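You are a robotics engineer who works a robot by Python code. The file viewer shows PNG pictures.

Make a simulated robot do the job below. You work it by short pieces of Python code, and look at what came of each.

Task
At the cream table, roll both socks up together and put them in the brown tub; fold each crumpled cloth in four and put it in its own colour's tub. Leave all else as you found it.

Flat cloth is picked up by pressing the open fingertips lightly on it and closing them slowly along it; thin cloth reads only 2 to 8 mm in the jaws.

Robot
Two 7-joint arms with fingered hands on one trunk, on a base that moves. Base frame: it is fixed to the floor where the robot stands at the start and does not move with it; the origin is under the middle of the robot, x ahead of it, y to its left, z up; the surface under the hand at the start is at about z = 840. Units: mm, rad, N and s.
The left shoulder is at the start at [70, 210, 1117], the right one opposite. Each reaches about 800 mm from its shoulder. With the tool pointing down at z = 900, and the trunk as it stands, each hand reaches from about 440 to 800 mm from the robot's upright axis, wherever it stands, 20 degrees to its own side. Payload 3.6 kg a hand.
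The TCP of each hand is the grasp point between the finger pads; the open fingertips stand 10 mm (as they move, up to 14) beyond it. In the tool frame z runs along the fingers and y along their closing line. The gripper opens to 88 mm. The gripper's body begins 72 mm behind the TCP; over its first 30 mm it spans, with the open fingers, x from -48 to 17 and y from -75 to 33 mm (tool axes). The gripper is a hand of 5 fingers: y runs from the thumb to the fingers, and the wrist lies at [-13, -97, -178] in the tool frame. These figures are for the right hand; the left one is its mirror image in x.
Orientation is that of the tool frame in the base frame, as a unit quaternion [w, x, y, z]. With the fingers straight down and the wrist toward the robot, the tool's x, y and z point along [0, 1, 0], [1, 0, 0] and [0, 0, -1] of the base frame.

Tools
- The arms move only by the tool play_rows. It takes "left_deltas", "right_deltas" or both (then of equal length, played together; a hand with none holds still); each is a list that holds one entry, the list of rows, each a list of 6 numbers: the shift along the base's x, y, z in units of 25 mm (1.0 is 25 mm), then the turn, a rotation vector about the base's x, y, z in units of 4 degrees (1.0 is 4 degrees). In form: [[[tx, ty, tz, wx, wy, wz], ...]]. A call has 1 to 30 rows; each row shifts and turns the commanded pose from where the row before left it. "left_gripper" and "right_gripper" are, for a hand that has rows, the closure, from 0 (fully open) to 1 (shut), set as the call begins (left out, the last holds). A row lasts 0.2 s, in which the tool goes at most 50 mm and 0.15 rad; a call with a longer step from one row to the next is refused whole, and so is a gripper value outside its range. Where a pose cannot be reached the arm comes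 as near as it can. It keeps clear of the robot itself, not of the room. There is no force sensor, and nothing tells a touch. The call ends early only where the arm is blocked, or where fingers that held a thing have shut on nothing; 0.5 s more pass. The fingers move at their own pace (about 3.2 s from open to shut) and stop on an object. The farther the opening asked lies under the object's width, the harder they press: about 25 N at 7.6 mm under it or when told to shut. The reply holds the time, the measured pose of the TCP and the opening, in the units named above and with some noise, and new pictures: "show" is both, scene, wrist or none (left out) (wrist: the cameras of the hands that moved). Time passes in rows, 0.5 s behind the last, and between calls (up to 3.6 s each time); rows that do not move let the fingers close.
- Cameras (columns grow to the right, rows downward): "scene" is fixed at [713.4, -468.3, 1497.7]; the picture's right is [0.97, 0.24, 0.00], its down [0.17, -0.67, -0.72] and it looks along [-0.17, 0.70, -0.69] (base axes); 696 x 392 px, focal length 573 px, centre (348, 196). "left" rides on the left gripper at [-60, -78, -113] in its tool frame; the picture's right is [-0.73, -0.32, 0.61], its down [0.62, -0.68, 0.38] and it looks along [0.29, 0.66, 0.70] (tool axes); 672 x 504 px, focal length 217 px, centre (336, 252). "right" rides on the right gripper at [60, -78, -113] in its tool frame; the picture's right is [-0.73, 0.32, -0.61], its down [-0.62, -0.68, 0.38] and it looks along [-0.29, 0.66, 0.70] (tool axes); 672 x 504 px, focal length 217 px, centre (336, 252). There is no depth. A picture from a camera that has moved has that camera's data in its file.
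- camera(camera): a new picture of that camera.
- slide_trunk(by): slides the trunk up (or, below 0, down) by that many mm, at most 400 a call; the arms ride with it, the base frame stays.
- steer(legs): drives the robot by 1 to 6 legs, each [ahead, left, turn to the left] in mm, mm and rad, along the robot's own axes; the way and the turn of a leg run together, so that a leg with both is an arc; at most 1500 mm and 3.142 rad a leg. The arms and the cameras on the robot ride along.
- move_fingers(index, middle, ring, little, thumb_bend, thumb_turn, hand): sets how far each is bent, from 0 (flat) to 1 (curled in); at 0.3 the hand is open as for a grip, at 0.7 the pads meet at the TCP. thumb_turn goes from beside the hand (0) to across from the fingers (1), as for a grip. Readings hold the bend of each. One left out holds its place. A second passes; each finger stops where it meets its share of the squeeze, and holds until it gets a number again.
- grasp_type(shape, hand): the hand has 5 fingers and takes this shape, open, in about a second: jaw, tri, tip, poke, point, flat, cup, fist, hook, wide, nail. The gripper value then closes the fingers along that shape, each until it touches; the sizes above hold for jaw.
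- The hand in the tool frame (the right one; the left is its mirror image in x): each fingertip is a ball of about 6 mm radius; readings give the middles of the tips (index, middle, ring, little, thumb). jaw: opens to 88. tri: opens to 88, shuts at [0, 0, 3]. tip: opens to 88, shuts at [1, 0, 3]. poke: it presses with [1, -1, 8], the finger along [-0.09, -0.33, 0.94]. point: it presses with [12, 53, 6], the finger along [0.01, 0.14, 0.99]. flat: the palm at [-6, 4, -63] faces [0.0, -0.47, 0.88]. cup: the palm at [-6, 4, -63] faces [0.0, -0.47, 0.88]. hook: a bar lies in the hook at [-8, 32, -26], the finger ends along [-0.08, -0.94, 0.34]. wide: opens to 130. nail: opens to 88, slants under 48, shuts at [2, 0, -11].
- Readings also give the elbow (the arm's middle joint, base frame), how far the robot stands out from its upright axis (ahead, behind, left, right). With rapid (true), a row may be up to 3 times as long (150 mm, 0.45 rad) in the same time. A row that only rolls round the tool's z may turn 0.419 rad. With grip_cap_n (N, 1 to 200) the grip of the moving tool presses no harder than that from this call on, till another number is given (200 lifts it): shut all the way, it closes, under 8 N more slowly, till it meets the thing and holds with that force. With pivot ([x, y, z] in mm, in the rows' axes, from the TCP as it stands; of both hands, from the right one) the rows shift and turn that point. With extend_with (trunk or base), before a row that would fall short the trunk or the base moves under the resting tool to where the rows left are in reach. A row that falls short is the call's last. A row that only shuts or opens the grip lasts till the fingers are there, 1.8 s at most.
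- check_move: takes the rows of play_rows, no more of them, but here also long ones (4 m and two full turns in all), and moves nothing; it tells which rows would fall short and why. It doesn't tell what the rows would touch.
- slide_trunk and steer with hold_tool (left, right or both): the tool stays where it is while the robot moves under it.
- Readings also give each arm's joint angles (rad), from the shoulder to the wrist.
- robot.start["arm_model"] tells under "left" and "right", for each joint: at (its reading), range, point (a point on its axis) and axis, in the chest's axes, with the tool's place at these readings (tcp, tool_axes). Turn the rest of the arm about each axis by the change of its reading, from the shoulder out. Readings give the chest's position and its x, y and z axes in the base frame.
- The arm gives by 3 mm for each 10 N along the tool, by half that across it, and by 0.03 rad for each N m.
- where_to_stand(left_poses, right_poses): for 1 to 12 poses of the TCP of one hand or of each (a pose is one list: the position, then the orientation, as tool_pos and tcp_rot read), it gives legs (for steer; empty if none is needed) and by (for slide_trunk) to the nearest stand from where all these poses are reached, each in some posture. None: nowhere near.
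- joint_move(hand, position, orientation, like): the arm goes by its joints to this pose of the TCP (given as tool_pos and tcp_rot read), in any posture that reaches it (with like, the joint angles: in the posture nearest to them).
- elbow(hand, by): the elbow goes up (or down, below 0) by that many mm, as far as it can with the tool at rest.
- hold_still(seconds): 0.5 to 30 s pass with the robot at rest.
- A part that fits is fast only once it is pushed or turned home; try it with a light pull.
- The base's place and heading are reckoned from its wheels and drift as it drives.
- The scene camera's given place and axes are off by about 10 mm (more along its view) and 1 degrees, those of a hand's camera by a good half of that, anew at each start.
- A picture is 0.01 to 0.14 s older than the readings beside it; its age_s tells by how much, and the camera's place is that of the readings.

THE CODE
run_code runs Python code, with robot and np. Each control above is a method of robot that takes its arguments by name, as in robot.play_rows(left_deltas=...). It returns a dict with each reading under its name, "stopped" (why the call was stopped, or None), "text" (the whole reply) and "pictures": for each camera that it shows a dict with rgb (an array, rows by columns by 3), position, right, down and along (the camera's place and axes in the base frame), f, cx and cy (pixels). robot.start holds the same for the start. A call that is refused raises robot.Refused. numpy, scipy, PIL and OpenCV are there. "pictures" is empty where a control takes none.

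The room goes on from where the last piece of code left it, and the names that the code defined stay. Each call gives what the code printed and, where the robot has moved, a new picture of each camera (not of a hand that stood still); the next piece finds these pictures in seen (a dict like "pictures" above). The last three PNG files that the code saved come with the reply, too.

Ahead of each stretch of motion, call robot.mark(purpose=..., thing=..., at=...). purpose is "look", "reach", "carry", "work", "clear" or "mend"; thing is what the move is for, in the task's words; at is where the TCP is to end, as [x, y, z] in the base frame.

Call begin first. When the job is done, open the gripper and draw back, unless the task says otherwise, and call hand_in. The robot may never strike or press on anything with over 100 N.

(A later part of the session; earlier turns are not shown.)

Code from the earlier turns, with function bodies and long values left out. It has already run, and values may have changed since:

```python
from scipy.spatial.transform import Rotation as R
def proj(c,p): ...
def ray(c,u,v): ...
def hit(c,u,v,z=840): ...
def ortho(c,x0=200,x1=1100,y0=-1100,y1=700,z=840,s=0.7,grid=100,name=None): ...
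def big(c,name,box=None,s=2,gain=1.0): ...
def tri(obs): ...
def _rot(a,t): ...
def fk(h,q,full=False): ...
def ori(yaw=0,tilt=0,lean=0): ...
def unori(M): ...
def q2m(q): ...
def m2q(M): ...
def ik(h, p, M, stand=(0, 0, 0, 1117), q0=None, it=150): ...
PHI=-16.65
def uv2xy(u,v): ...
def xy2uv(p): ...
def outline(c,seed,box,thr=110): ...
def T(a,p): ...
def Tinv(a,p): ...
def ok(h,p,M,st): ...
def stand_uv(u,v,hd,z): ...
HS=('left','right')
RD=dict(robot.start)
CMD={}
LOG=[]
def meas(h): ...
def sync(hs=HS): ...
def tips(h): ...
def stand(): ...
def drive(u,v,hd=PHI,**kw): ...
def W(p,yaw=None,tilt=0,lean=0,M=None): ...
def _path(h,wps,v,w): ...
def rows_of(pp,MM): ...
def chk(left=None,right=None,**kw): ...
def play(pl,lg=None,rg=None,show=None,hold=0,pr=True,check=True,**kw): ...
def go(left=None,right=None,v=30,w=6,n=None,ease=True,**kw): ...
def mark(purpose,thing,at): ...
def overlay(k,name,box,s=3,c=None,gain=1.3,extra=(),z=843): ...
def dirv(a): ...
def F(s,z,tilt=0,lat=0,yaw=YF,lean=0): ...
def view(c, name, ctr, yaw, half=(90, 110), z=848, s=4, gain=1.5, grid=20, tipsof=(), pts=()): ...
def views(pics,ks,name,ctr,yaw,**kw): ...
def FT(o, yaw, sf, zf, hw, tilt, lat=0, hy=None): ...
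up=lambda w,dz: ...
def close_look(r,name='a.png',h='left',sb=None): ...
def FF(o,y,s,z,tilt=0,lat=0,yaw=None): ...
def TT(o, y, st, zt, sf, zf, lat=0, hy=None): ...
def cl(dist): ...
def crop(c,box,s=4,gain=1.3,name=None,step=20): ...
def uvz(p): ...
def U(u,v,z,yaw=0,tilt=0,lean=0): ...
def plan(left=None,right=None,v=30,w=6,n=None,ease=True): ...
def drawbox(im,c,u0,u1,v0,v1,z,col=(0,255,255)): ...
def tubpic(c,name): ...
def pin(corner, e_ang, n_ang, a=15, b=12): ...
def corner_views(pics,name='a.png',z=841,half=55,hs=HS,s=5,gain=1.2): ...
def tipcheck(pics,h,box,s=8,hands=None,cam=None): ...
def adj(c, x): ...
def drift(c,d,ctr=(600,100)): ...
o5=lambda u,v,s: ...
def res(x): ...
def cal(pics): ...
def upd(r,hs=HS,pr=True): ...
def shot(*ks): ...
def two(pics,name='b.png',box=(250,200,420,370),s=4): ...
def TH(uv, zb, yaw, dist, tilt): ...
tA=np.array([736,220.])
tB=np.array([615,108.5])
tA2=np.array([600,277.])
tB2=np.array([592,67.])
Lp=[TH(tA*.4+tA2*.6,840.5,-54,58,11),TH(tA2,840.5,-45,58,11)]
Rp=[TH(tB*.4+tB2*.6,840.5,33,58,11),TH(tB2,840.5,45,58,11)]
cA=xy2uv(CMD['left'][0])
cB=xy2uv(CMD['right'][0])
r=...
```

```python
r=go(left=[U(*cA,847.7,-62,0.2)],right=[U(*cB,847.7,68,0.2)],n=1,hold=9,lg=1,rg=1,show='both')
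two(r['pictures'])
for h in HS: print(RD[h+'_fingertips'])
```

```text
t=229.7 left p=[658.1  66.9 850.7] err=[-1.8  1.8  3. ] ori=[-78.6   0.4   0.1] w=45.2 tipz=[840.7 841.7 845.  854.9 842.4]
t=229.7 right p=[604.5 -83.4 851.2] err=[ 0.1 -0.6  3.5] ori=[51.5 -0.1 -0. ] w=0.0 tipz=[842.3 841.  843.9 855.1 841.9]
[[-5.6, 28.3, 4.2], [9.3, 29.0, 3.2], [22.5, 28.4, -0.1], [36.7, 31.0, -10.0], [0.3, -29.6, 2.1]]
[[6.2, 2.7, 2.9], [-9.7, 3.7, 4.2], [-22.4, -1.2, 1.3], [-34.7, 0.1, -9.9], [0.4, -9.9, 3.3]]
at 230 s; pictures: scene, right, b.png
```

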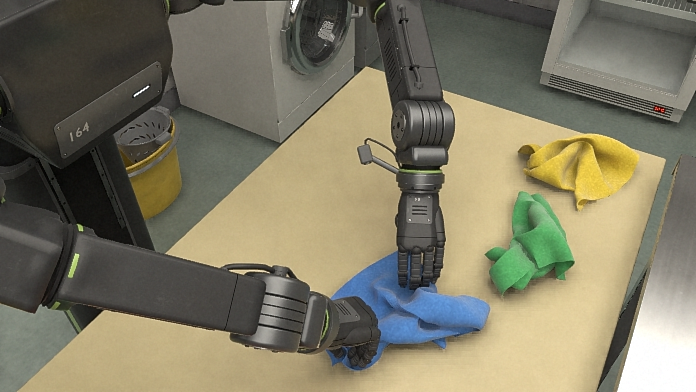

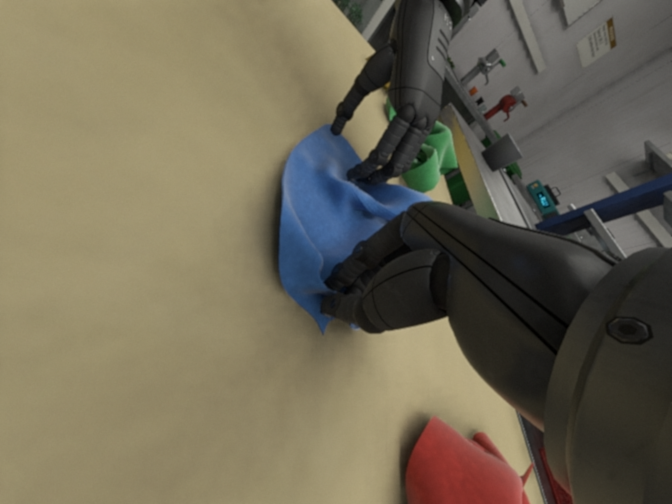

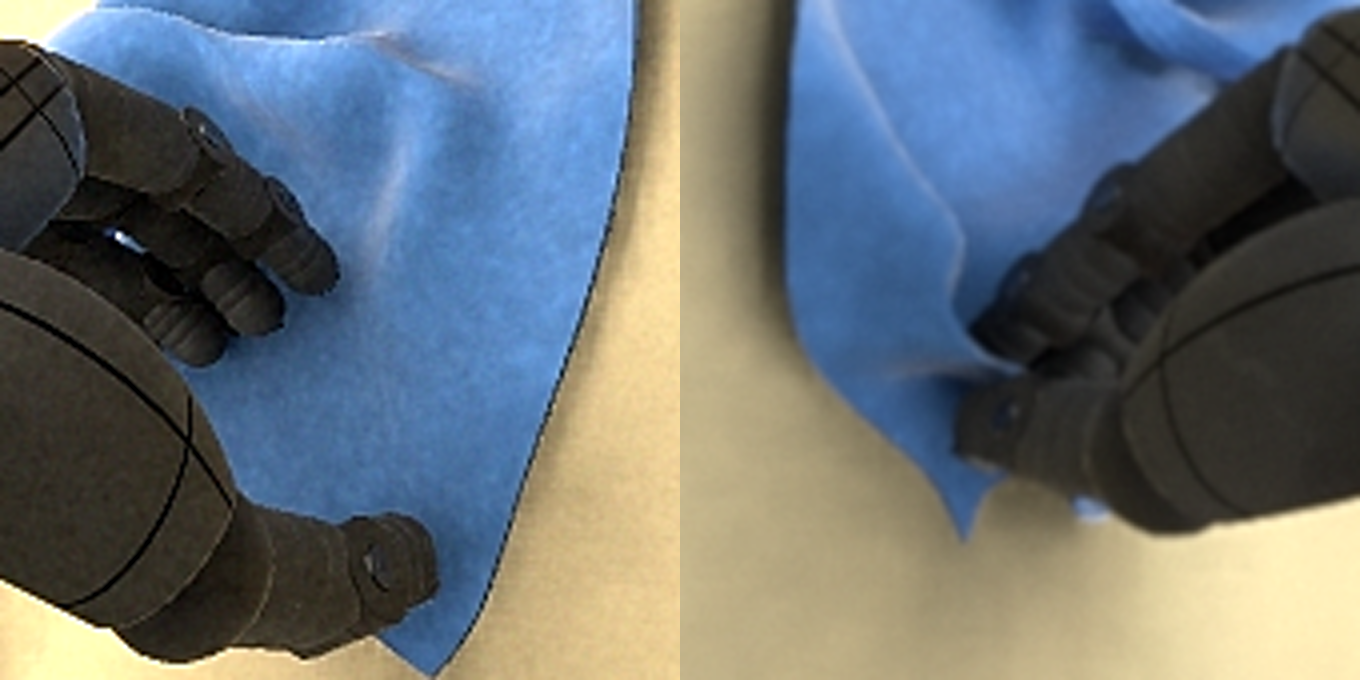

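```python
print(r['text'])
for l in LOG[-6:]: print(l['time'],l['left_bend'],l['right_bend'])
```

```text
time: 229.7
left_tool_pos: [658.1, 66.9, 850.7]
left_tcp_rot: [0.003, 0.995, 0.099, 0.001]
left_width: 45.2
left_shape: jaw
left_bend: [0.5, 0.5, 0.49, 0.49, 0.5, 1.0]
left_fingertips: [[-5.6, 28.3, 4.2], [9.3, 29.0, 3.2], [22.5, 28.4, -0.1], [36.7, 31.0, -10.0], [0.3, -29.6, 2.1]]
left_joint angles: [1.693, 0.586, -2.04, 1.518, 1.934, -0.548, -0.36]
left_elbow: [517.0, 404.0, 1137.0]
right_tool_pos: [604.5, -83.4, 851.2]
right_tcp_rot: [0.0, 0.33, 0.944, -0.001]
right_width: 0.0
right_shape: jaw
right_bend: [0.7, 0.71, 0.72, 0.72, 0.7, 1.0]
right_fingertips: [[6.2, 2.7, 2.9], [-9.7, 3.7, 4.2], [-22.4, -1.2, 1.3], [-34.7, 0.1, -9.9], [0.4, -9.9, 3.3]]
right_joint angles: [1.923, 0.449, -2.438, 1.511, -0.452, 0.407, 2.169]
right_elbow: [327.0, -254.0, 1195.0]
left joints allow a turn about the tool's z of: [1.047, 0.0]
right joints allow a turn about the tool's z of: [0.175, -1.047]
trunk travel left (down, up): [-653.0, 287.0]
robot x, y, heading: [87.7, 155.3, -0.288]
stands out: [630.0, 270.0, 440.0, 400.0]
chest position: [91.6, 157.0, 1117.1]
chest axes: [[0.9581, -0.2863, -0.0017], [0.2863, 0.9581, -0.0001], [0.0017, -0.0004, 1.0]]
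215.9 [0.66, 0.67, 0.67, 0.66, 0.67, 1.0] [0.67, 0.67, 0.66, 0.67, 0.66, 1.0]
218.8 [0.49, 0.5, 0.5, 0.49, 0.48, 0.99] [0.49, 0.5, 0.49, 0.49, 0.47, 1.0]
220.8 [0.49, 0.5, 0.5, 0.49, 0.51, 1.0] [0.49, 0.5, 0.49, 0.49, 0.5, 1.0]
224.7 [0.71, 0.71, 0.72, 0.72, 0.7, 1.0] [0.49, 0.5, 0.49, 0.49, 0.48, 1.0]
227.1 [0.49, 0.49, 0.49, 0.49, 0.47, 1.0] [0.49, 0.5, 0.49, 0.49, 0.5, 1.0]
229.7 [0.5, 0.5, 0.49, 0.49, 0.5, 1.0] [0.7, 0.71, 0.72, 0.72, 0.7, 1.0]
at 230 s; pictures: none, as the robot has not moved
```

```python
r=go(left=[U(*cA,848,-62,0)],n=1,hold=9,lg=1,grip_cap_n=25,show='both')
pc=shot('left','right');two(pc)
for h in HS: print(RD[h+'_fingertips'])
```

```text
t=232.5 left p=[658.4  67.2 850.6] err=[-1.5  2.1  2.6] ori=[-78.6   0.1   0.1] w=45.0 tipz=[841.3 841.5 844.8 854.7 842.4]
[[-5.0, 28.2, 3.4], [9.3, 29.0, 3.2], [22.5, 28.4, -0.1], [36.7, 31.0, -10.0], [0.3, -29.6, 2.1]]
[[5.5, 3.9, 3.2], [-9.9, 0.9, 4.1], [-22.4, -1.2, 1.3], [-34.7, 0.1, -9.9], [-0.7, -4.5, 3.0]]
at 233 s; pictures: scene, b.png
```

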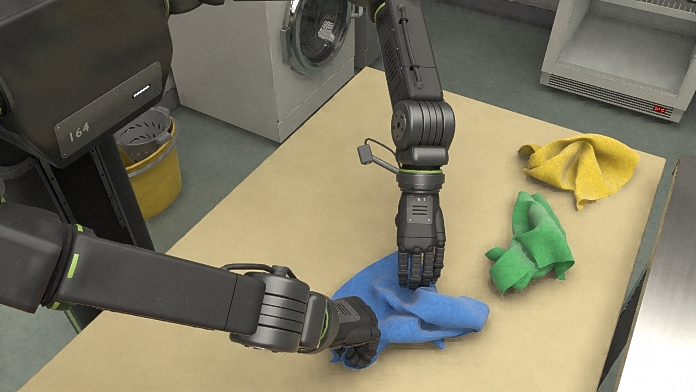

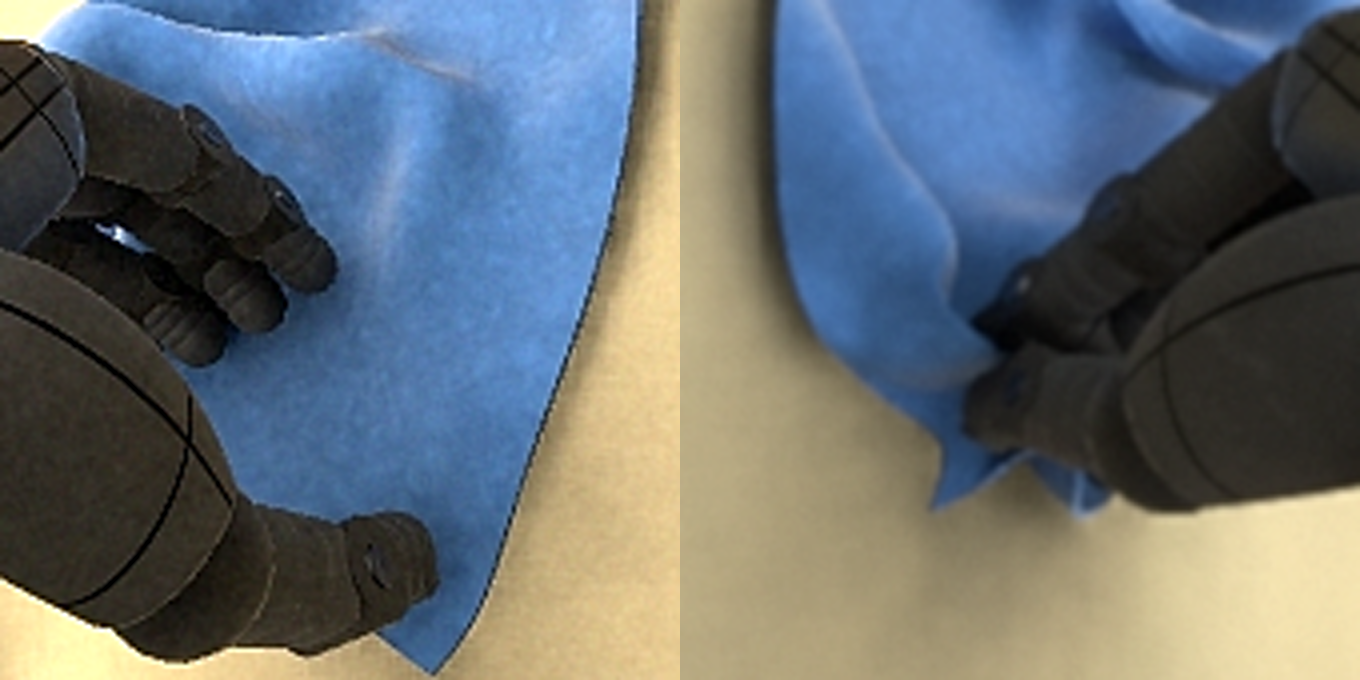

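```python
r=go(left=[U(*cA,849.2,-62,0)],n=1,hold=9,lg=0.98,show='both')
pc=shot('left','right');two(pc)
for h in HS: print(RD[h+'_fingertips'])
```

```text
t=235.1 left p=[658.7  67.  851.1] err=[-1.2  1.9  1.9] ori=[-78.6   0.2   0.1] w=45.2 tipz=[842.2 841.1 845.4 855.3 841.9]
[[-4.8, 28.6, 3.0], [9.9, 28.2, 4.1], [22.5, 28.4, -0.1], [36.7, 31.0, -10.0], [0.7, -28.7, 3.1]]
[[5.5, 3.9, 3.2], [-9.9, 0.9, 4.1], [-22.4, -1.2, 1.3], [-34.7, 0.1, -9.9], [-0.7, -4.5, 3.0]]
at 235 s; pictures: scene, b.png
```

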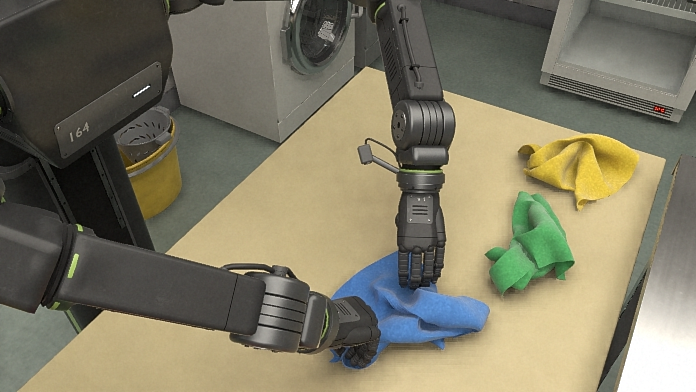

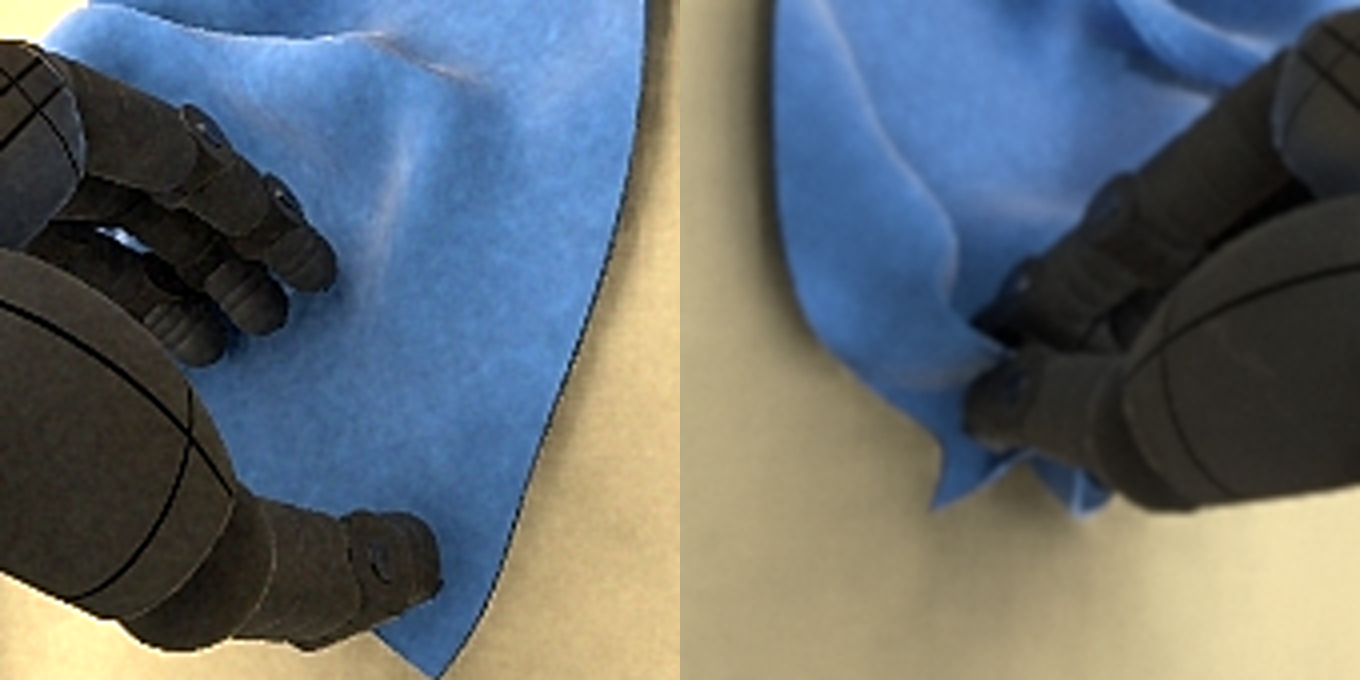

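```python
r=go(left=[U(*cA,855,-62,0),U(*cA,855,-62,0),U(*cA,848.3,-62,0)],n=4,lg=cl(62),grip_cap_n=200)
print(RD['left_fingertips'])
r=go(left=[U(*cA,848,-62,0)],n=1,hold=9,lg=1,show='both')
pc=shot('left','right');two(pc)
for h in HS: print(RD[h+'_fingertips'])
```

```text
t=236.5 left p=[658.5  66.8 850.9] err=[-1.4  1.7  2.6] ori=[-78.6   0.    0.1] w=49.3 tipz=[841.8 841.6 843.7 854.6 841.5]
[[-4.4, 29.8, 3.1], [8.2, 31.3, 3.3], [23.1, 30.2, 1.3], [36.1, 32.6, -9.6], [-0.4, -30.7, 3.4]]
t=240.8 left p=[658.1  67.4 851.3] err=[-1.8  2.3  3.3] ori=[-78.6   0.    0.1] w=0.0 tipz=[841.6 841.9 845.5 856.6 842.3]
[[-5.9, 1.7, 3.7], [9.2, -1.4, 3.4], [22.8, -2.4, -0.2], [36.4, 0.1, -11.2], [0.2, -7.6, 3.0]]
[[5.5, 3.9, 3.2], [-9.9, 0.9, 4.1], [-22.4, -1.2, 1.3], [-34.7, 0.1, -9.9], [-0.7, -4.5, 3.0]]
at 241 s; pictures: scene, left, b.png
```

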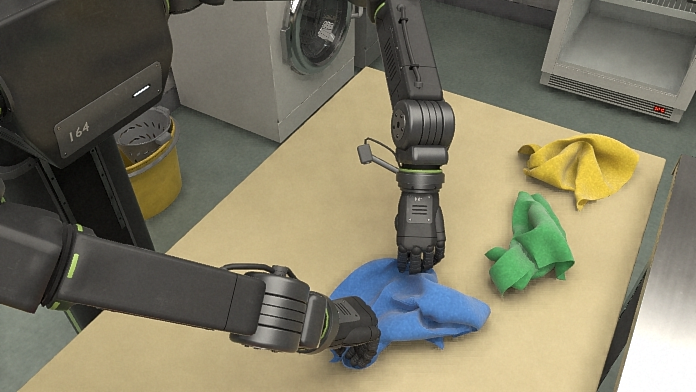

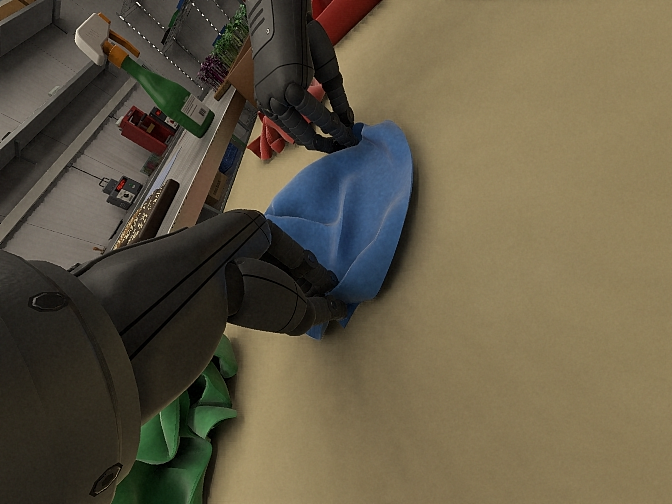

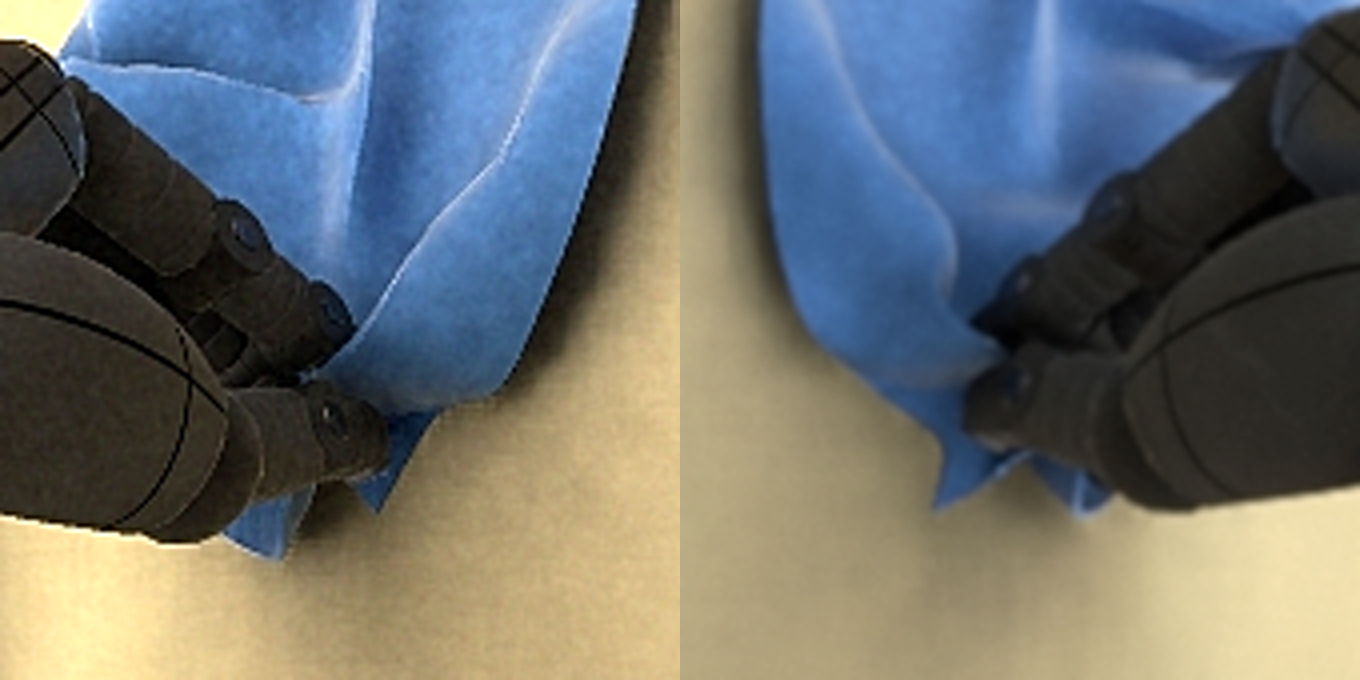

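```python
mark('work','spread blue cloth',U(560,92,1095)[0])
Lp=[U(608,251,900,-55),U(590,251,1000,-45),U(560,251,1095,-42)];Rp=[U(602,94,900,60),U(588,94,1000,47),U(560,94,1095,42)]
chk(left=Lp,right=Rp,v=22)
r=go(left=Lp,right=Rp,v=22,show='both')
for h in HS: print(RD[h+'_fingertips'])
big(r['pictures']['scene'],'a.png',box=(240,80,520,392),s=3.5,gain=1.1)
```

```text
14 rows: every row is in reach
left fingertips at the last pose, as now bent (base frame): [[604.0, 76.0, 1091.0], [616.0, 86.0, 1091.0], [627.0, 95.0, 1095.0], [639.0, 100.0, 1106.0], [604.0, 88.0, 1092.0]]
right fingertips at the last pose, as now bent (base frame): [[564.0, -63.0, 1091.0], [568.0, -79.0, 1091.0], [571.0, -92.0, 1094.0], [578.0, -102.0, 1105.0], [559.0, -72.0, 1092.0]]
t=244.9 left p=[ 608.2   81.2 1094.9] err=[-0.2  1.2 -0.1] ori=[-58.8  -0.   -0.1] w=0.0 tipz=[1085.2 1085.5 1089.1 1100.  1086.1]
t=244.9 right p=[ 565.   -70.7 1095.8] err=[ 1.5 -0.3  0.8] ori=[26.1 -0.2  0.4] w=0.0 tipz=[1085.9 1085.6 1088.4 1099.5 1087. ]
[[-5.9, 1.7, 3.7], [9.2, -1.4, 3.4], [22.8, -2.4, -0.2], [36.4, 0.1, -11.2], [-0.5, -6.4, 2.8]]
[[5.8, 5.5, 3.9], [-9.9, 0.9, 4.1], [-22.4, -1.2, 1.3], [-34.7, 0.1, -9.9], [0.7, -4.0, 2.8]]
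at 245 s; pictures: scene, right, left, a.png
```

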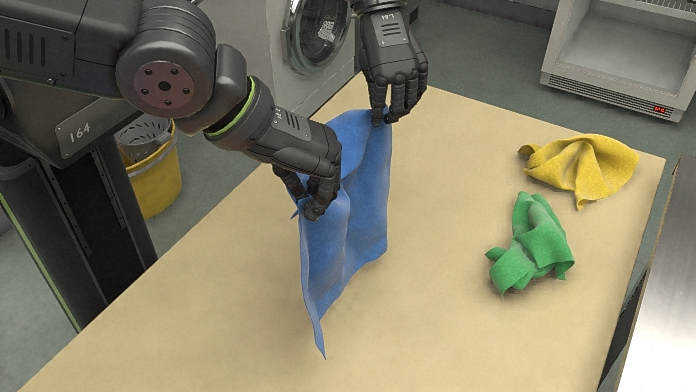

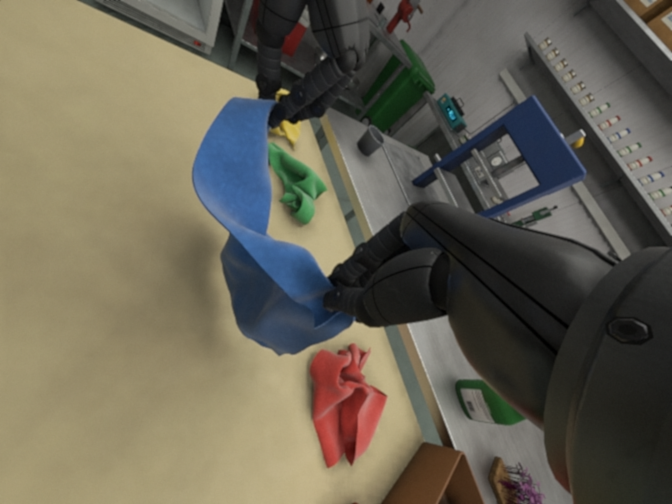

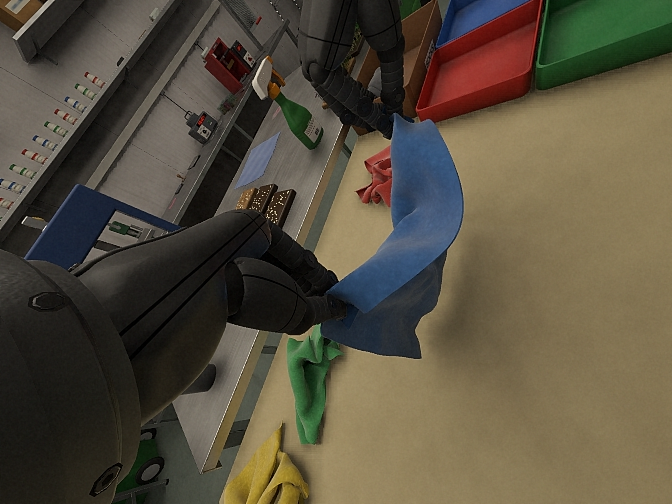

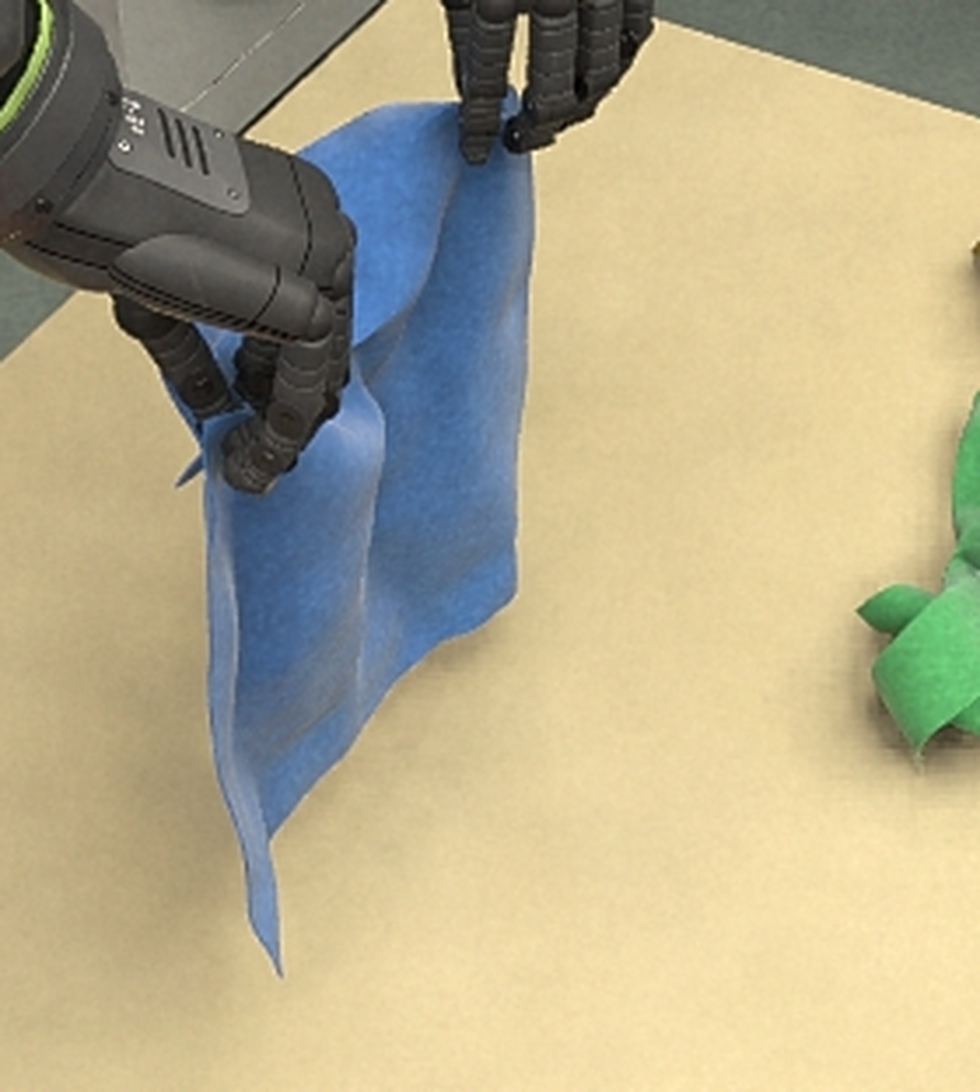

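```python
pc=r['pictures']
crop(pc['left'],(300,90,480,380),s=4,gain=1.6,step=10,name='a.png');crop(pc['right'],(180,80,370,370),s=4,gain=1.2,step=10,name='b.png')
p,e=tri([(pc['scene'],324.8,360),(pc['right'],280,355)]);print(uvz(p),e)
p,e=tri([(pc['scene'],387,250),(pc['left'],421,358)]);print(uvz(p),e)
```

```text
[606.  48. 888.] [[-0.5, 0.2], [0.2, -0.5]]
[571. 285. 831.] [[2.9, -1.1], [2.9, -1.1]]
at 245 s; pictures: a.png, b.png
```

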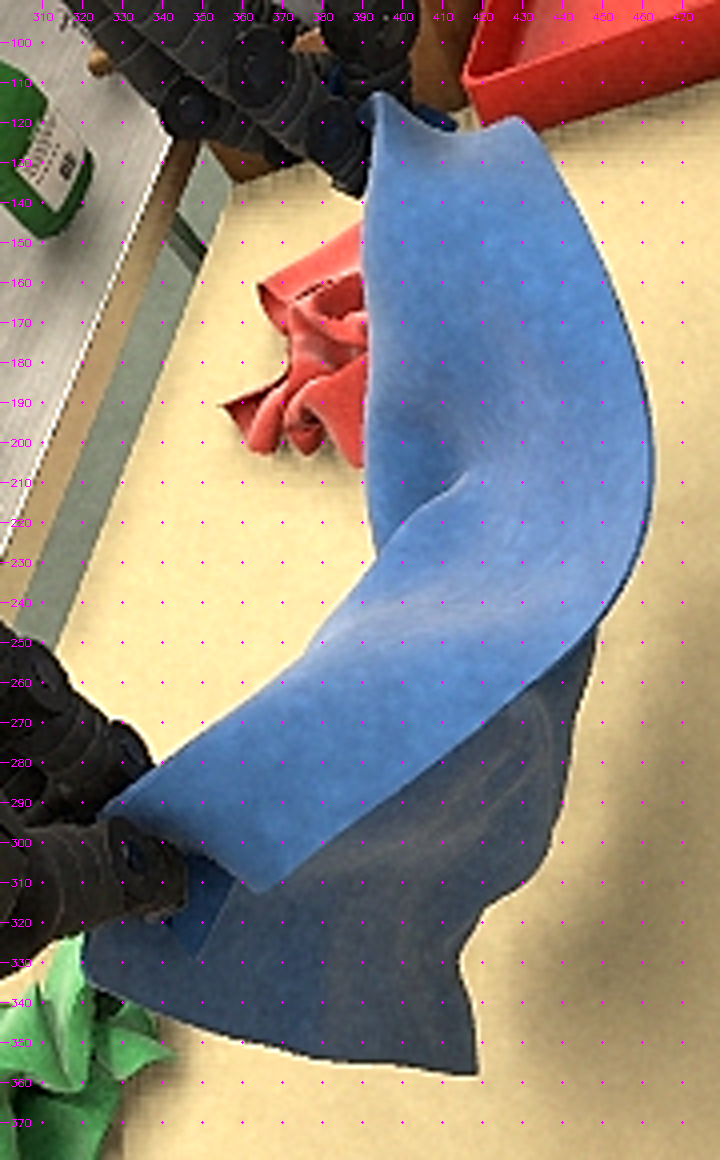

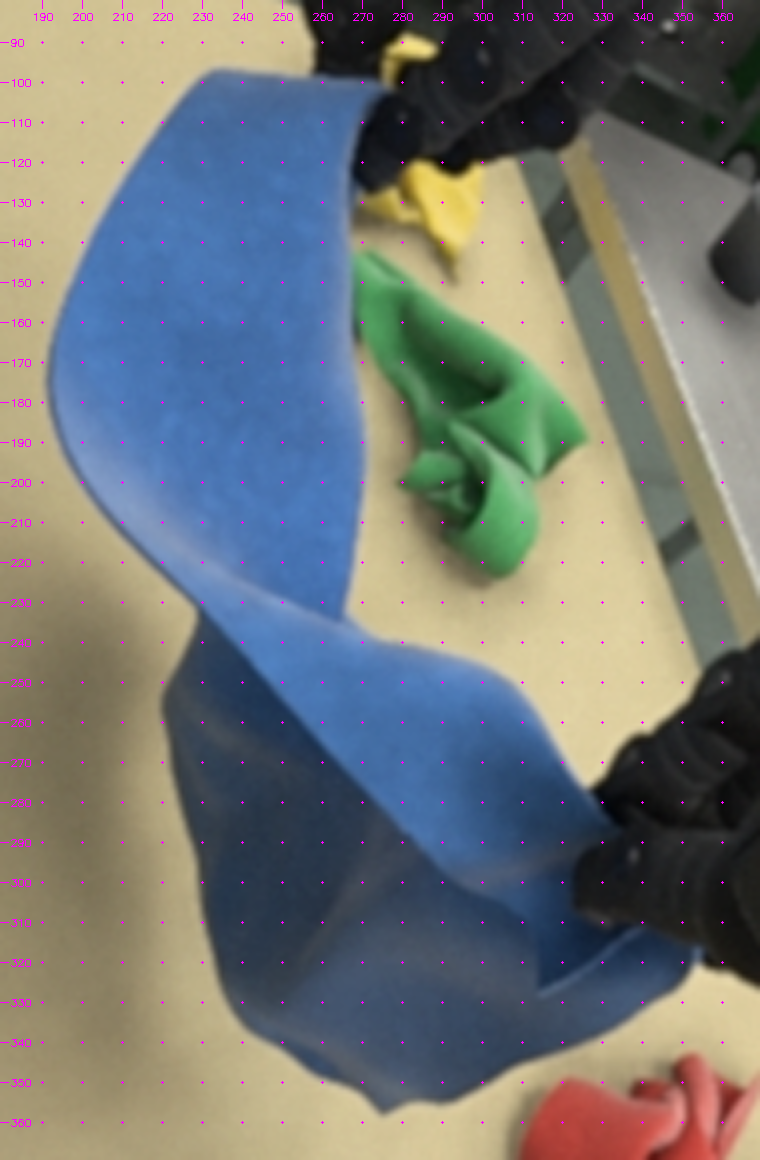

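```python
def LR(u,z,vc,half,yaw,tilt=0): return U(u,vc+half,z,-yaw,tilt),U(u,vc-half,z,yaw,tilt)
def both(seq,**kw):
    return go(left=[s[0] for s in seq],right=[s[1] for s in seq],**kw)
def bchk(seq,**kw):
    return chk(left=[s[0] for s in seq],right=[s[1] for s in seq],**kw)
VC=172
seq=[LR(500,1085,VC,88,32),LR(555,1040,VC,89,28),LR(645,985,VC,89,25),LR(730,935,VC,89,25)]
bchk(seq,v=20)
mark('work','fold blue cloth',seq[-1][1][0])
r=both(seq[:1],v=20,show='both');two(r['pictures'],'b.png',box=(270,80,480,390),s=3)
```

```text
19 rows: right hand would fall short: row 1, 2, 3, 4, 6, 19 (row 1: joint 3, 7 at its end (1 is at the shoulder); short by 16.0 mm and 0.035 rad; another posture of the arm reaches the last pose; with extend_with the robot looks for a place from which the rows are in reach)
left fingertips at the last pose, as now bent (base frame): [[772.0, 36.0, 931.0], [780.0, 48.0, 931.0], [788.0, 60.0, 935.0], [798.0, 69.0, 946.0], [769.0, 46.0, 932.0]]
right fingertips at the last pose, as now bent (base frame): [[727.0, -122.0, 931.0], [724.0, -139.0, 931.0], [724.0, -152.0, 934.0], [728.0, -164.0, 945.0], [719.0, -129.0, 932.0]]
Traceback (most recent call last):
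  File "code79", line 11, in <module>
    r=both(seq[:1],v=20,show='both');two(r['pictures'],'b.png',box=(270,80,480,390),s=3)
  File "code79", line 4, in both
    return go(left=[s[0] for s in seq],right=[s[1] for s in seq],**kw)
  File "code7", line 80, in go
    return play(plan(left,right,v,w,n,ease),**kw)
  File "code7", line 69, in play
    if not c['text'].startswith('every row is in reach'): raise RuntimeError(c['text'])
                                                          ^^^^^^^^^^^^^^^^^^^^^^^^^^^^^
RuntimeError: right hand would fall short: row 1, 2, 3, 4, 5 (row 1: joint 3, 7 at its end (1 is at the shoulder); short by 9.0 mm and 0.035 rad; another posture of the arm reaches the last pose; with extend_with the robot looks for a place from which the rows are in reach)
left fingertips at the last pose, as now bent (base frame): [[550.0, 101.0, 1081.0], [560.0, 113.0, 1081.0], [569.0, 123.0, 1085.0], [580.0, 131.0, 1096.0], [549.0, 112.0, 1082.0]]
right fingertips at the last pose, as now bent (base frame): [[506.0, -55.0, 1081.0], [506.0, -72.0, 1081.0], [507.0, -85.0, 1084.0], [512.0, -96.0, 1095.0], [499.0, -63.0, 1082.0]]
at 247 s; pictures: scene
```

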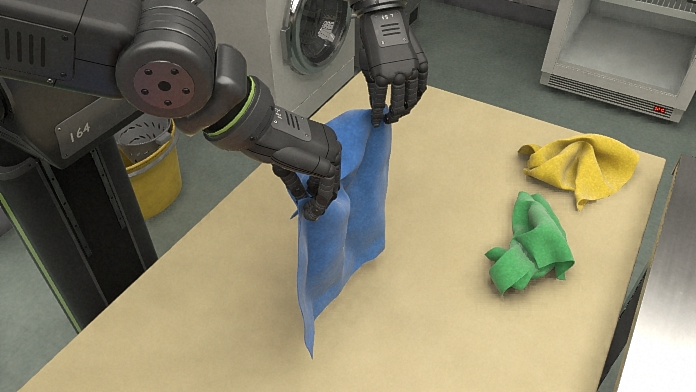

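```python
for l in LOG[-16:]: print(l['time'],l['right_joint angles'],l['left_joint angles'])
def selfmotion(h,p,M,q0,st=None,n=40,step=0.08):
    st=st or stand();Rz=R.from_euler('z',st[2],degrees=True).as_matrix()
    p=Rz.T@(np.array(p,float)-[st[0],st[1],st[3]])-[3,0,0];M=Rz.T@M;out=[]
    for sg in (1,-1):
        q=np.array(q0,float);prev=None;o=[]
        for k in range(n):
            for it in range(15):
                pc_,Rc,pts_,axs=fk(h,q,True);e=np.r_[(p-pc_)/300,R.from_matrix(M@Rc.T).as_rotvec()]
                J=np.vstack([np.cross(axs,pc_-pts_).T/300,axs.T]);dq=np.linalg.pinv(J)@e;q=q+dq*min(1,.3/(np.abs(dq).max()+1e-9))
            o.append(np.r_[q,pts_[3][2]+st[3]])
            nv=np.linalg.svd(J)[2][-1]
            if prev is None: nv=nv*sg*np.sign(nv[2])
            elif nv@prev<0: nv=-nv
            prev=nv;q=q+step*nv
        out=o[::-1] if sg==1 else out+o[1:]
    return np.array(out)
sm=selfmotion('right',*CMD['right'],RD['right_joint angles'],n=24,step=0.15);print(sm[::2].round(2))
```

```text
203.0 [1.77, 0.398, -2.108, 1.71, 0.96, -0.993, 1.62] [1.518, 0.26, -1.819, 0.871, 2.019, -0.745, -0.527]
204.8 [1.815, 0.417, -2.079, 1.733, 1.018, -1.021, 1.578] [1.564, 0.278, -1.808, 0.909, 2.007, -0.78, -0.489]
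207.6 [1.758, 0.435, -2.117, 1.705, 0.885, -0.92, 1.564] [1.419, 0.082, -1.59, 0.426, 2.14, -1.0, -1.061]
209.6 [1.749, 0.445, -2.115, 1.731, 0.812, -0.93, 1.611] [1.408, 0.126, -1.573, 0.494, 2.145, -0.967, -1.059]
214.1 [1.82, 0.457, -2.11, 1.763, 0.885, -0.942, 1.578] [1.48, 0.182, -1.655, 0.614, 2.199, -0.948, -0.984]
215.9 [1.731, 0.534, -2.131, 1.82, 0.567, -0.82, 1.621] [1.379, 0.063, -1.501, 0.291, 2.278, -0.998, -1.272]
218.8 [1.93, 0.581, -2.419, 1.747, 0.799, -0.141, 1.117] [1.756, 0.67, -2.152, 1.717, 1.145, -0.302, 0.623]
220.8 [1.983, 0.391, -2.562, 1.531, -0.096, 0.358, 1.881] [1.691, 0.599, -2.039, 1.527, 1.941, -0.531, -0.367]
224.7 [1.948, 0.445, -2.489, 1.531, -0.246, 0.367, 1.979] [1.677, 0.618, -2.023, 1.538, 1.944, -0.513, -0.391]
227.1 [1.92, 0.452, -2.435, 1.513, -0.452, 0.405, 2.166] [1.695, 0.583, -2.042, 1.517, 1.936, -0.55, -0.358]
229.7 [1.923, 0.449, -2.438, 1.511, -0.452, 0.407, 2.169] [1.693, 0.586, -2.04, 1.518, 1.934, -0.548, -0.36]
232.5 [1.923, 0.449, -2.438, 1.511, -0.452, 0.405, 2.169] [1.695, 0.586, -2.042, 1.517, 1.934, -0.55, -0.358]
235.1 [1.923, 0.449, -2.438, 1.513, -0.452, 0.405, 2.169] [1.695, 0.585, -2.04, 1.517, 1.932, -0.55, -0.358]
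236.5 [1.923, 0.449, -2.438, 1.511, -0.452, 0.405, 2.169] [1.691, 0.585, -2.037, 1.515, 1.929, -0.555, -0.354]
240.8 [1.922, 0.449, -2.436, 1.511, -0.452, 0.407, 2.168] [1.693, 0.586, -2.037, 1.518, 1.927, -0.555, -0.354]
244.9 [2.644, 0.424, -2.541, 1.785, -0.578, 0.565, 3.032] [2.337, 0.651, -2.066, 1.799, 1.963, -0.846, 0.307]
[[ 1.22000e+00  3.60000e-01 -5.20000e-01  1.79000e+00 -2.07000e+00
   1.89000e+00  3.38000e+00  1.04229e+03]
 [ 1.32000e+00  4.80000e-01 -6.90000e-01  1.79000e+00 -1.93000e+00
   1.75000e+00  3.45000e+00  1.06856e+03]
 [ 1.43000e+00  5.80000e-01 -8.60000e-01  1.79000e+00 -1.82000e+00
   1.61000e+00  3.49000e+00  1.09842e+03]
 [ 1.56000e+00  6.50000e-01 -1.05000e+00  1.79000e+00 -1.71000e+00
   1.48000e+00  3.52000e+00  1.12974e+03]
 [ 1.71000e+00  7.00000e-01 -1.25000e+00  1.79000e+00 -1.61000e+00
   1.35000e+00  3.53000e+00  1.16113e+03]
 [ 1.86000e+00  7.30000e-01 -1.45000e+00  1.79000e+00 -1.52000e+00
   1.22000e+00  3.53000e+00  1.19201e+03]
 [ 2.02000e+00  7.30000e-01 -1.66000e+00  1.79000e+00 -1.42000e+00
   1.10000e+00  3.52000e+00  1.22233e+03]
 [ 2.17000e+00  7.10000e-01 -1.86000e+00  1.79000e+00 -1.32000e+00
   9.80000e-01  3.49000e+00  1.25215e+03]
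 [ 2.31000e+00  6.70000e-01 -2.05000e+00  1.79000e+00 -1.19000e+00
   8.60000e-01  3.44000e+00  1.28115e+03]
 [ 2.44000e+00  6.00000e-01 -2.22000e+00  1.79000e+00 -1.05000e+00
   7.50000e-01  3.37000e+00  1.30829e+03]
 [ 2.54000e+00  5.30000e-01 -2.37000e+00  1.79000e+00 -8.80000e-01
   6.50000e-01  3.26000e+00  1.33197e+03]
 [ 2.61000e+00  4.50000e-01 -2.50000e+00  1.79000e+00 -6.80000e-01
   5.80000e-01  3.13000e+00  1.35104e+03]
 [ 2.67000e+00  3.70000e-01 -2.60000e+00  1.79000e+00 -4.80000e-01
   5.20000e-01  2.97000e+00  1.36562e+03]
 [ 2.71000e+00  3.00000e-01 -2.69000e+00  1.79000e+00 -2.60000e-01
   4.90000e-01  2.80000e+00  1.37663e+03]
 [ 2.74000e+00  2.20000e-01 -2.76000e+00  1.79000e+00 -4.00000e-02
   4.80000e-01  2.63000e+00  1.38501e+03]
 [ 2.77000e+00  1.50000e-01 -2.83000e+00  1.79000e+00  1.70000e-01
   4.80000e-01  2.45000e+00  1.39136e+03]
 [ 2.79000e+00  7.00000e-02 -2.91000e+00  1.79000e+00  3.90000e-01
   5.10000e-01  2.28000e+00  1.39584e+03]
 [ 2.81000e+00 -2.00000e-02 -2.98000e+00  1.79000e+00  6.10000e-01
   5.50000e-01  2.11000e+00  1.39814e+03]
 [ 2.82000e+00 -1.20000e-01 -3.07000e+00  1.79000e+00  8.10000e-01
   6.30000e-01  1.96000e+00  1.39727e+03]
 [ 2.83000e+00 -2.40000e-01 -3.18000e+00  1.79000e+00  1.01000e+00
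   7.30000e-01  1.84000e+00  1.39154e+03]
 [ 2.81000e+00 -3.80000e-01 -3.30000e+00  1.79000e+00  1.18000e+00
   8.60000e-01  1.74000e+00  1.37916e+03]
 [ 2.78000e+00 -5.20000e-01 -3.44000e+00  1.79000e+00  1.33000e+00
   1.00000e+00  1.69000e+00  1.35955e+03]
 [ 2.71000e+00 -6.60000e-01 -3.60000e+00  1.79000e+00  1.46000e+00
   1.15000e+00  1.66000e+00  1.33403e+03]
 [ 2.61000e+00 -7.80000e-01 -3.78000e+00  1.79000e+00  1.58000e+00
   1.30000e+00  1.65000e+00  1.30535e+03]]
at 247 s; pictures: none, as the robot has not moved
```

```python
for seq in ([LR(545,1070,VC,88,42),LR(580,1035,VC,89,42),LR(660,985,VC,89,40),LR(740,935,VC,89,35)],
            [LR(520,1065,VC,88,45),LR(570,1035,VC,89,44),LR(660,985,VC,89,40),LR(740,935,VC,89,30)],
            [LR(520,1065,VC,88,45),LR(570,1035,VC,89,44),LR(660,985,VC,89,40),LR(740,935,VC,89,35),LR(690,950,VC,89,30),LR(610,860,VC,89,30)]):
    bchk(seq,v=20)
```

```text
15 rows: right hand would fall short: row 1, 2 (row 1: joint 3, 7 at its end (1 is at the shoulder); short by 12.0 mm and 0.017 rad; another posture of the arm reaches the last pose; with extend_with the robot looks for a place from which the rows are in reach)
left fingertips at the last pose, as now bent (base frame): [[780.0, 34.0, 931.0], [791.0, 45.0, 931.0], [801.0, 55.0, 935.0], [812.0, 61.0, 946.0], [780.0, 44.0, 932.0]]
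right fingertips at the last pose, as now bent (base frame): [[736.0, -125.0, 931.0], [736.0, -142.0, 931.0], [738.0, -155.0, 934.0], [744.0, -166.0, 945.0], [729.0, -133.0, 932.0]]
17 rows: right hand would fall short: row 2 (row 2: joint 3, 7 at its end (1 is at the shoulder); short by 23.0 mm and 0.017 rad; another posture of the arm reaches the last pose; with extend_with the robot looks for a place from which the rows are in reach)
left fingertips at the last pose, as now bent (base frame): [[781.0, 33.0, 931.0], [790.0, 45.0, 931.0], [799.0, 56.0, 935.0], [810.0, 64.0, 946.0], [779.0, 44.0, 932.0]]
right fingertips at the last pose, as now bent (base frame): [[736.0, -125.0, 931.0], [735.0, -142.0, 931.0], [736.0, -155.0, 934.0], [741.0, -166.0, 945.0], [729.0, -132.0, 932.0]]
26 rows: right hand would fall short: row 2, 19, 20, 21, 22, 23, 24, 26 (row 2: joint 3, 7 at its end (1 is at the shoulder); short by 23.0 mm and 0.017 rad; another posture of the arm reaches the last pose; with extend_with the robot looks for a place from which the rows are in reach)
left fingertips at the last pose, as now bent (base frame): [[656.0, 70.0, 856.0], [666.0, 82.0, 856.0], [674.0, 93.0, 860.0], [685.0, 101.0, 871.0], [654.0, 81.0, 857.0]]
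right fingertips at the last pose, as now bent (base frame): [[612.0, -88.0, 856.0], [610.0, -105.0, 856.0], [612.0, -118.0, 859.0], [616.0, -129.0, 870.0], [604.0, -95.0, 857.0]]
at 247 s; pictures: scene
```

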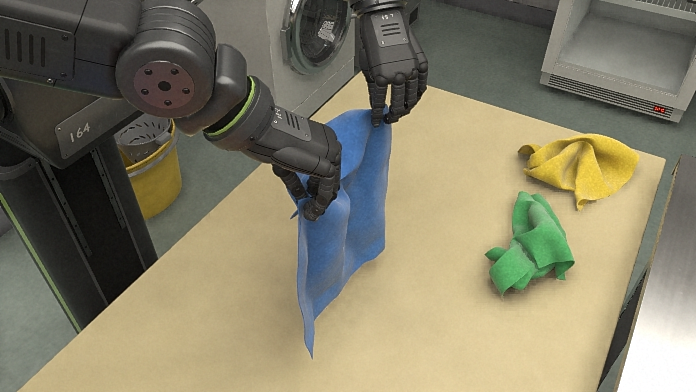

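```python
def short(seq,**kw):
    pl=plan([s[0] for s in seq],[s[1] for s in seq],**kw);a={h+'_deltas':[rows_of(*x)[:30]] for h,x in pl.items()}
    t=robot.check_move(**a)['text'];return len(a['left_deltas'][0]),[l[:130] for l in t.split('\n') if 'fingertips' not in l]
for y,t in ((48,0),(55,0),(45,12),(45,25)):
    seq=[LR(562,1060,VC,88,y,t),LR(590,1030,VC,89,y,t),LR(660,985,VC,89,y,t),LR(735,935,VC,89,y,t),LR(690,945,VC,89,y,t),LR(610,860,VC,89,y,t)]
    print(y,t,short(seq,v=20))
```

```text
48 0 (23, ['every row is in reach'])
55 0 (23, ['every row is in reach'])
45 12 (23, ['right hand would fall short: row 3, 22 (row 3: joint 3, 7 at its end (1 is at the shoulder); short by 17.0 mm and 0.052 rad; anoth'])
45 25 (25, ['right hand would fall short: row 2, 4 (row 2: joint 3, 7 at its end (1 is at the shoulder); short by 7.0 mm and 0.14 rad; another '])
at 247 s; pictures: scene
```

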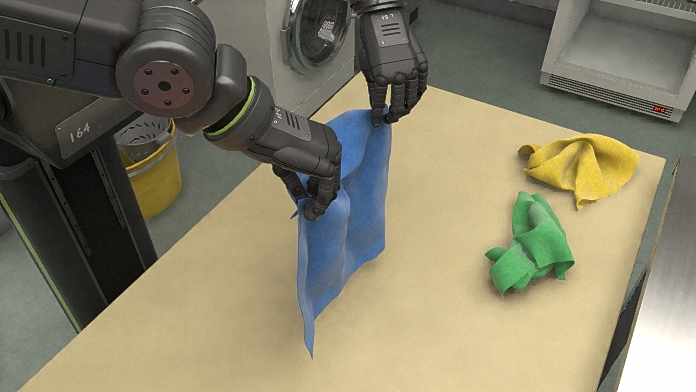

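```python
seq=[LR(560,1066,VC,88,48),LR(595,1040,VC,89,48),LR(672,992,VC,89,48),LR(740,938,VC,89,48)]
r=both(seq,v=17,show='both')
views(r['pictures'],['left','right','scene'],'a.png',uv2xy(660,172),PHI,half=(160,140),s=1.7,z=842,gain=1.2,tipsof=HS)
big(r['pictures']['scene'],'b.png',box=(280,140,560,392),s=4,gain=1.1)
for h in HS: print(RD[h+'_fingertips'],RD[h+'_joint angles'])
```

```text
t=251.0 left p=[783.8  38.4 937.9] err=[ 0.   0.4 -0.1] ori=[-64.5   0.1   0.2] w=0.0 tipz=[928.2 928.5 932.2 943.2 929.1]
t=251.0 right p=[ 733.  -132.4  937.7] err=[ 0.2  0.1 -0.3] ori=[31.4  0.1  0.1] w=0.0 tipz=[928.  927.6 930.4 941.6 928.9]
[[-5.9, 1.7, 3.7], [9.2, -1.4, 3.4], [22.8, -2.4, -0.2], [36.4, 0.1, -11.2], [-0.5, -6.4, 2.8]] [1.702, 0.305, -1.899, 0.833, 2.131, -0.843, -0.468]
[[6.1, 3.9, 3.7], [-9.9, 0.9, 4.1], [-22.4, -1.2, 1.3], [-34.7, 0.1, -9.9], [0.7, -4.0, 2.8]] [1.841, 0.241, -2.307, 0.829, -0.506, 0.738, 2.478]
at 251 s; pictures: scene, right, left, a.png, b.png
```

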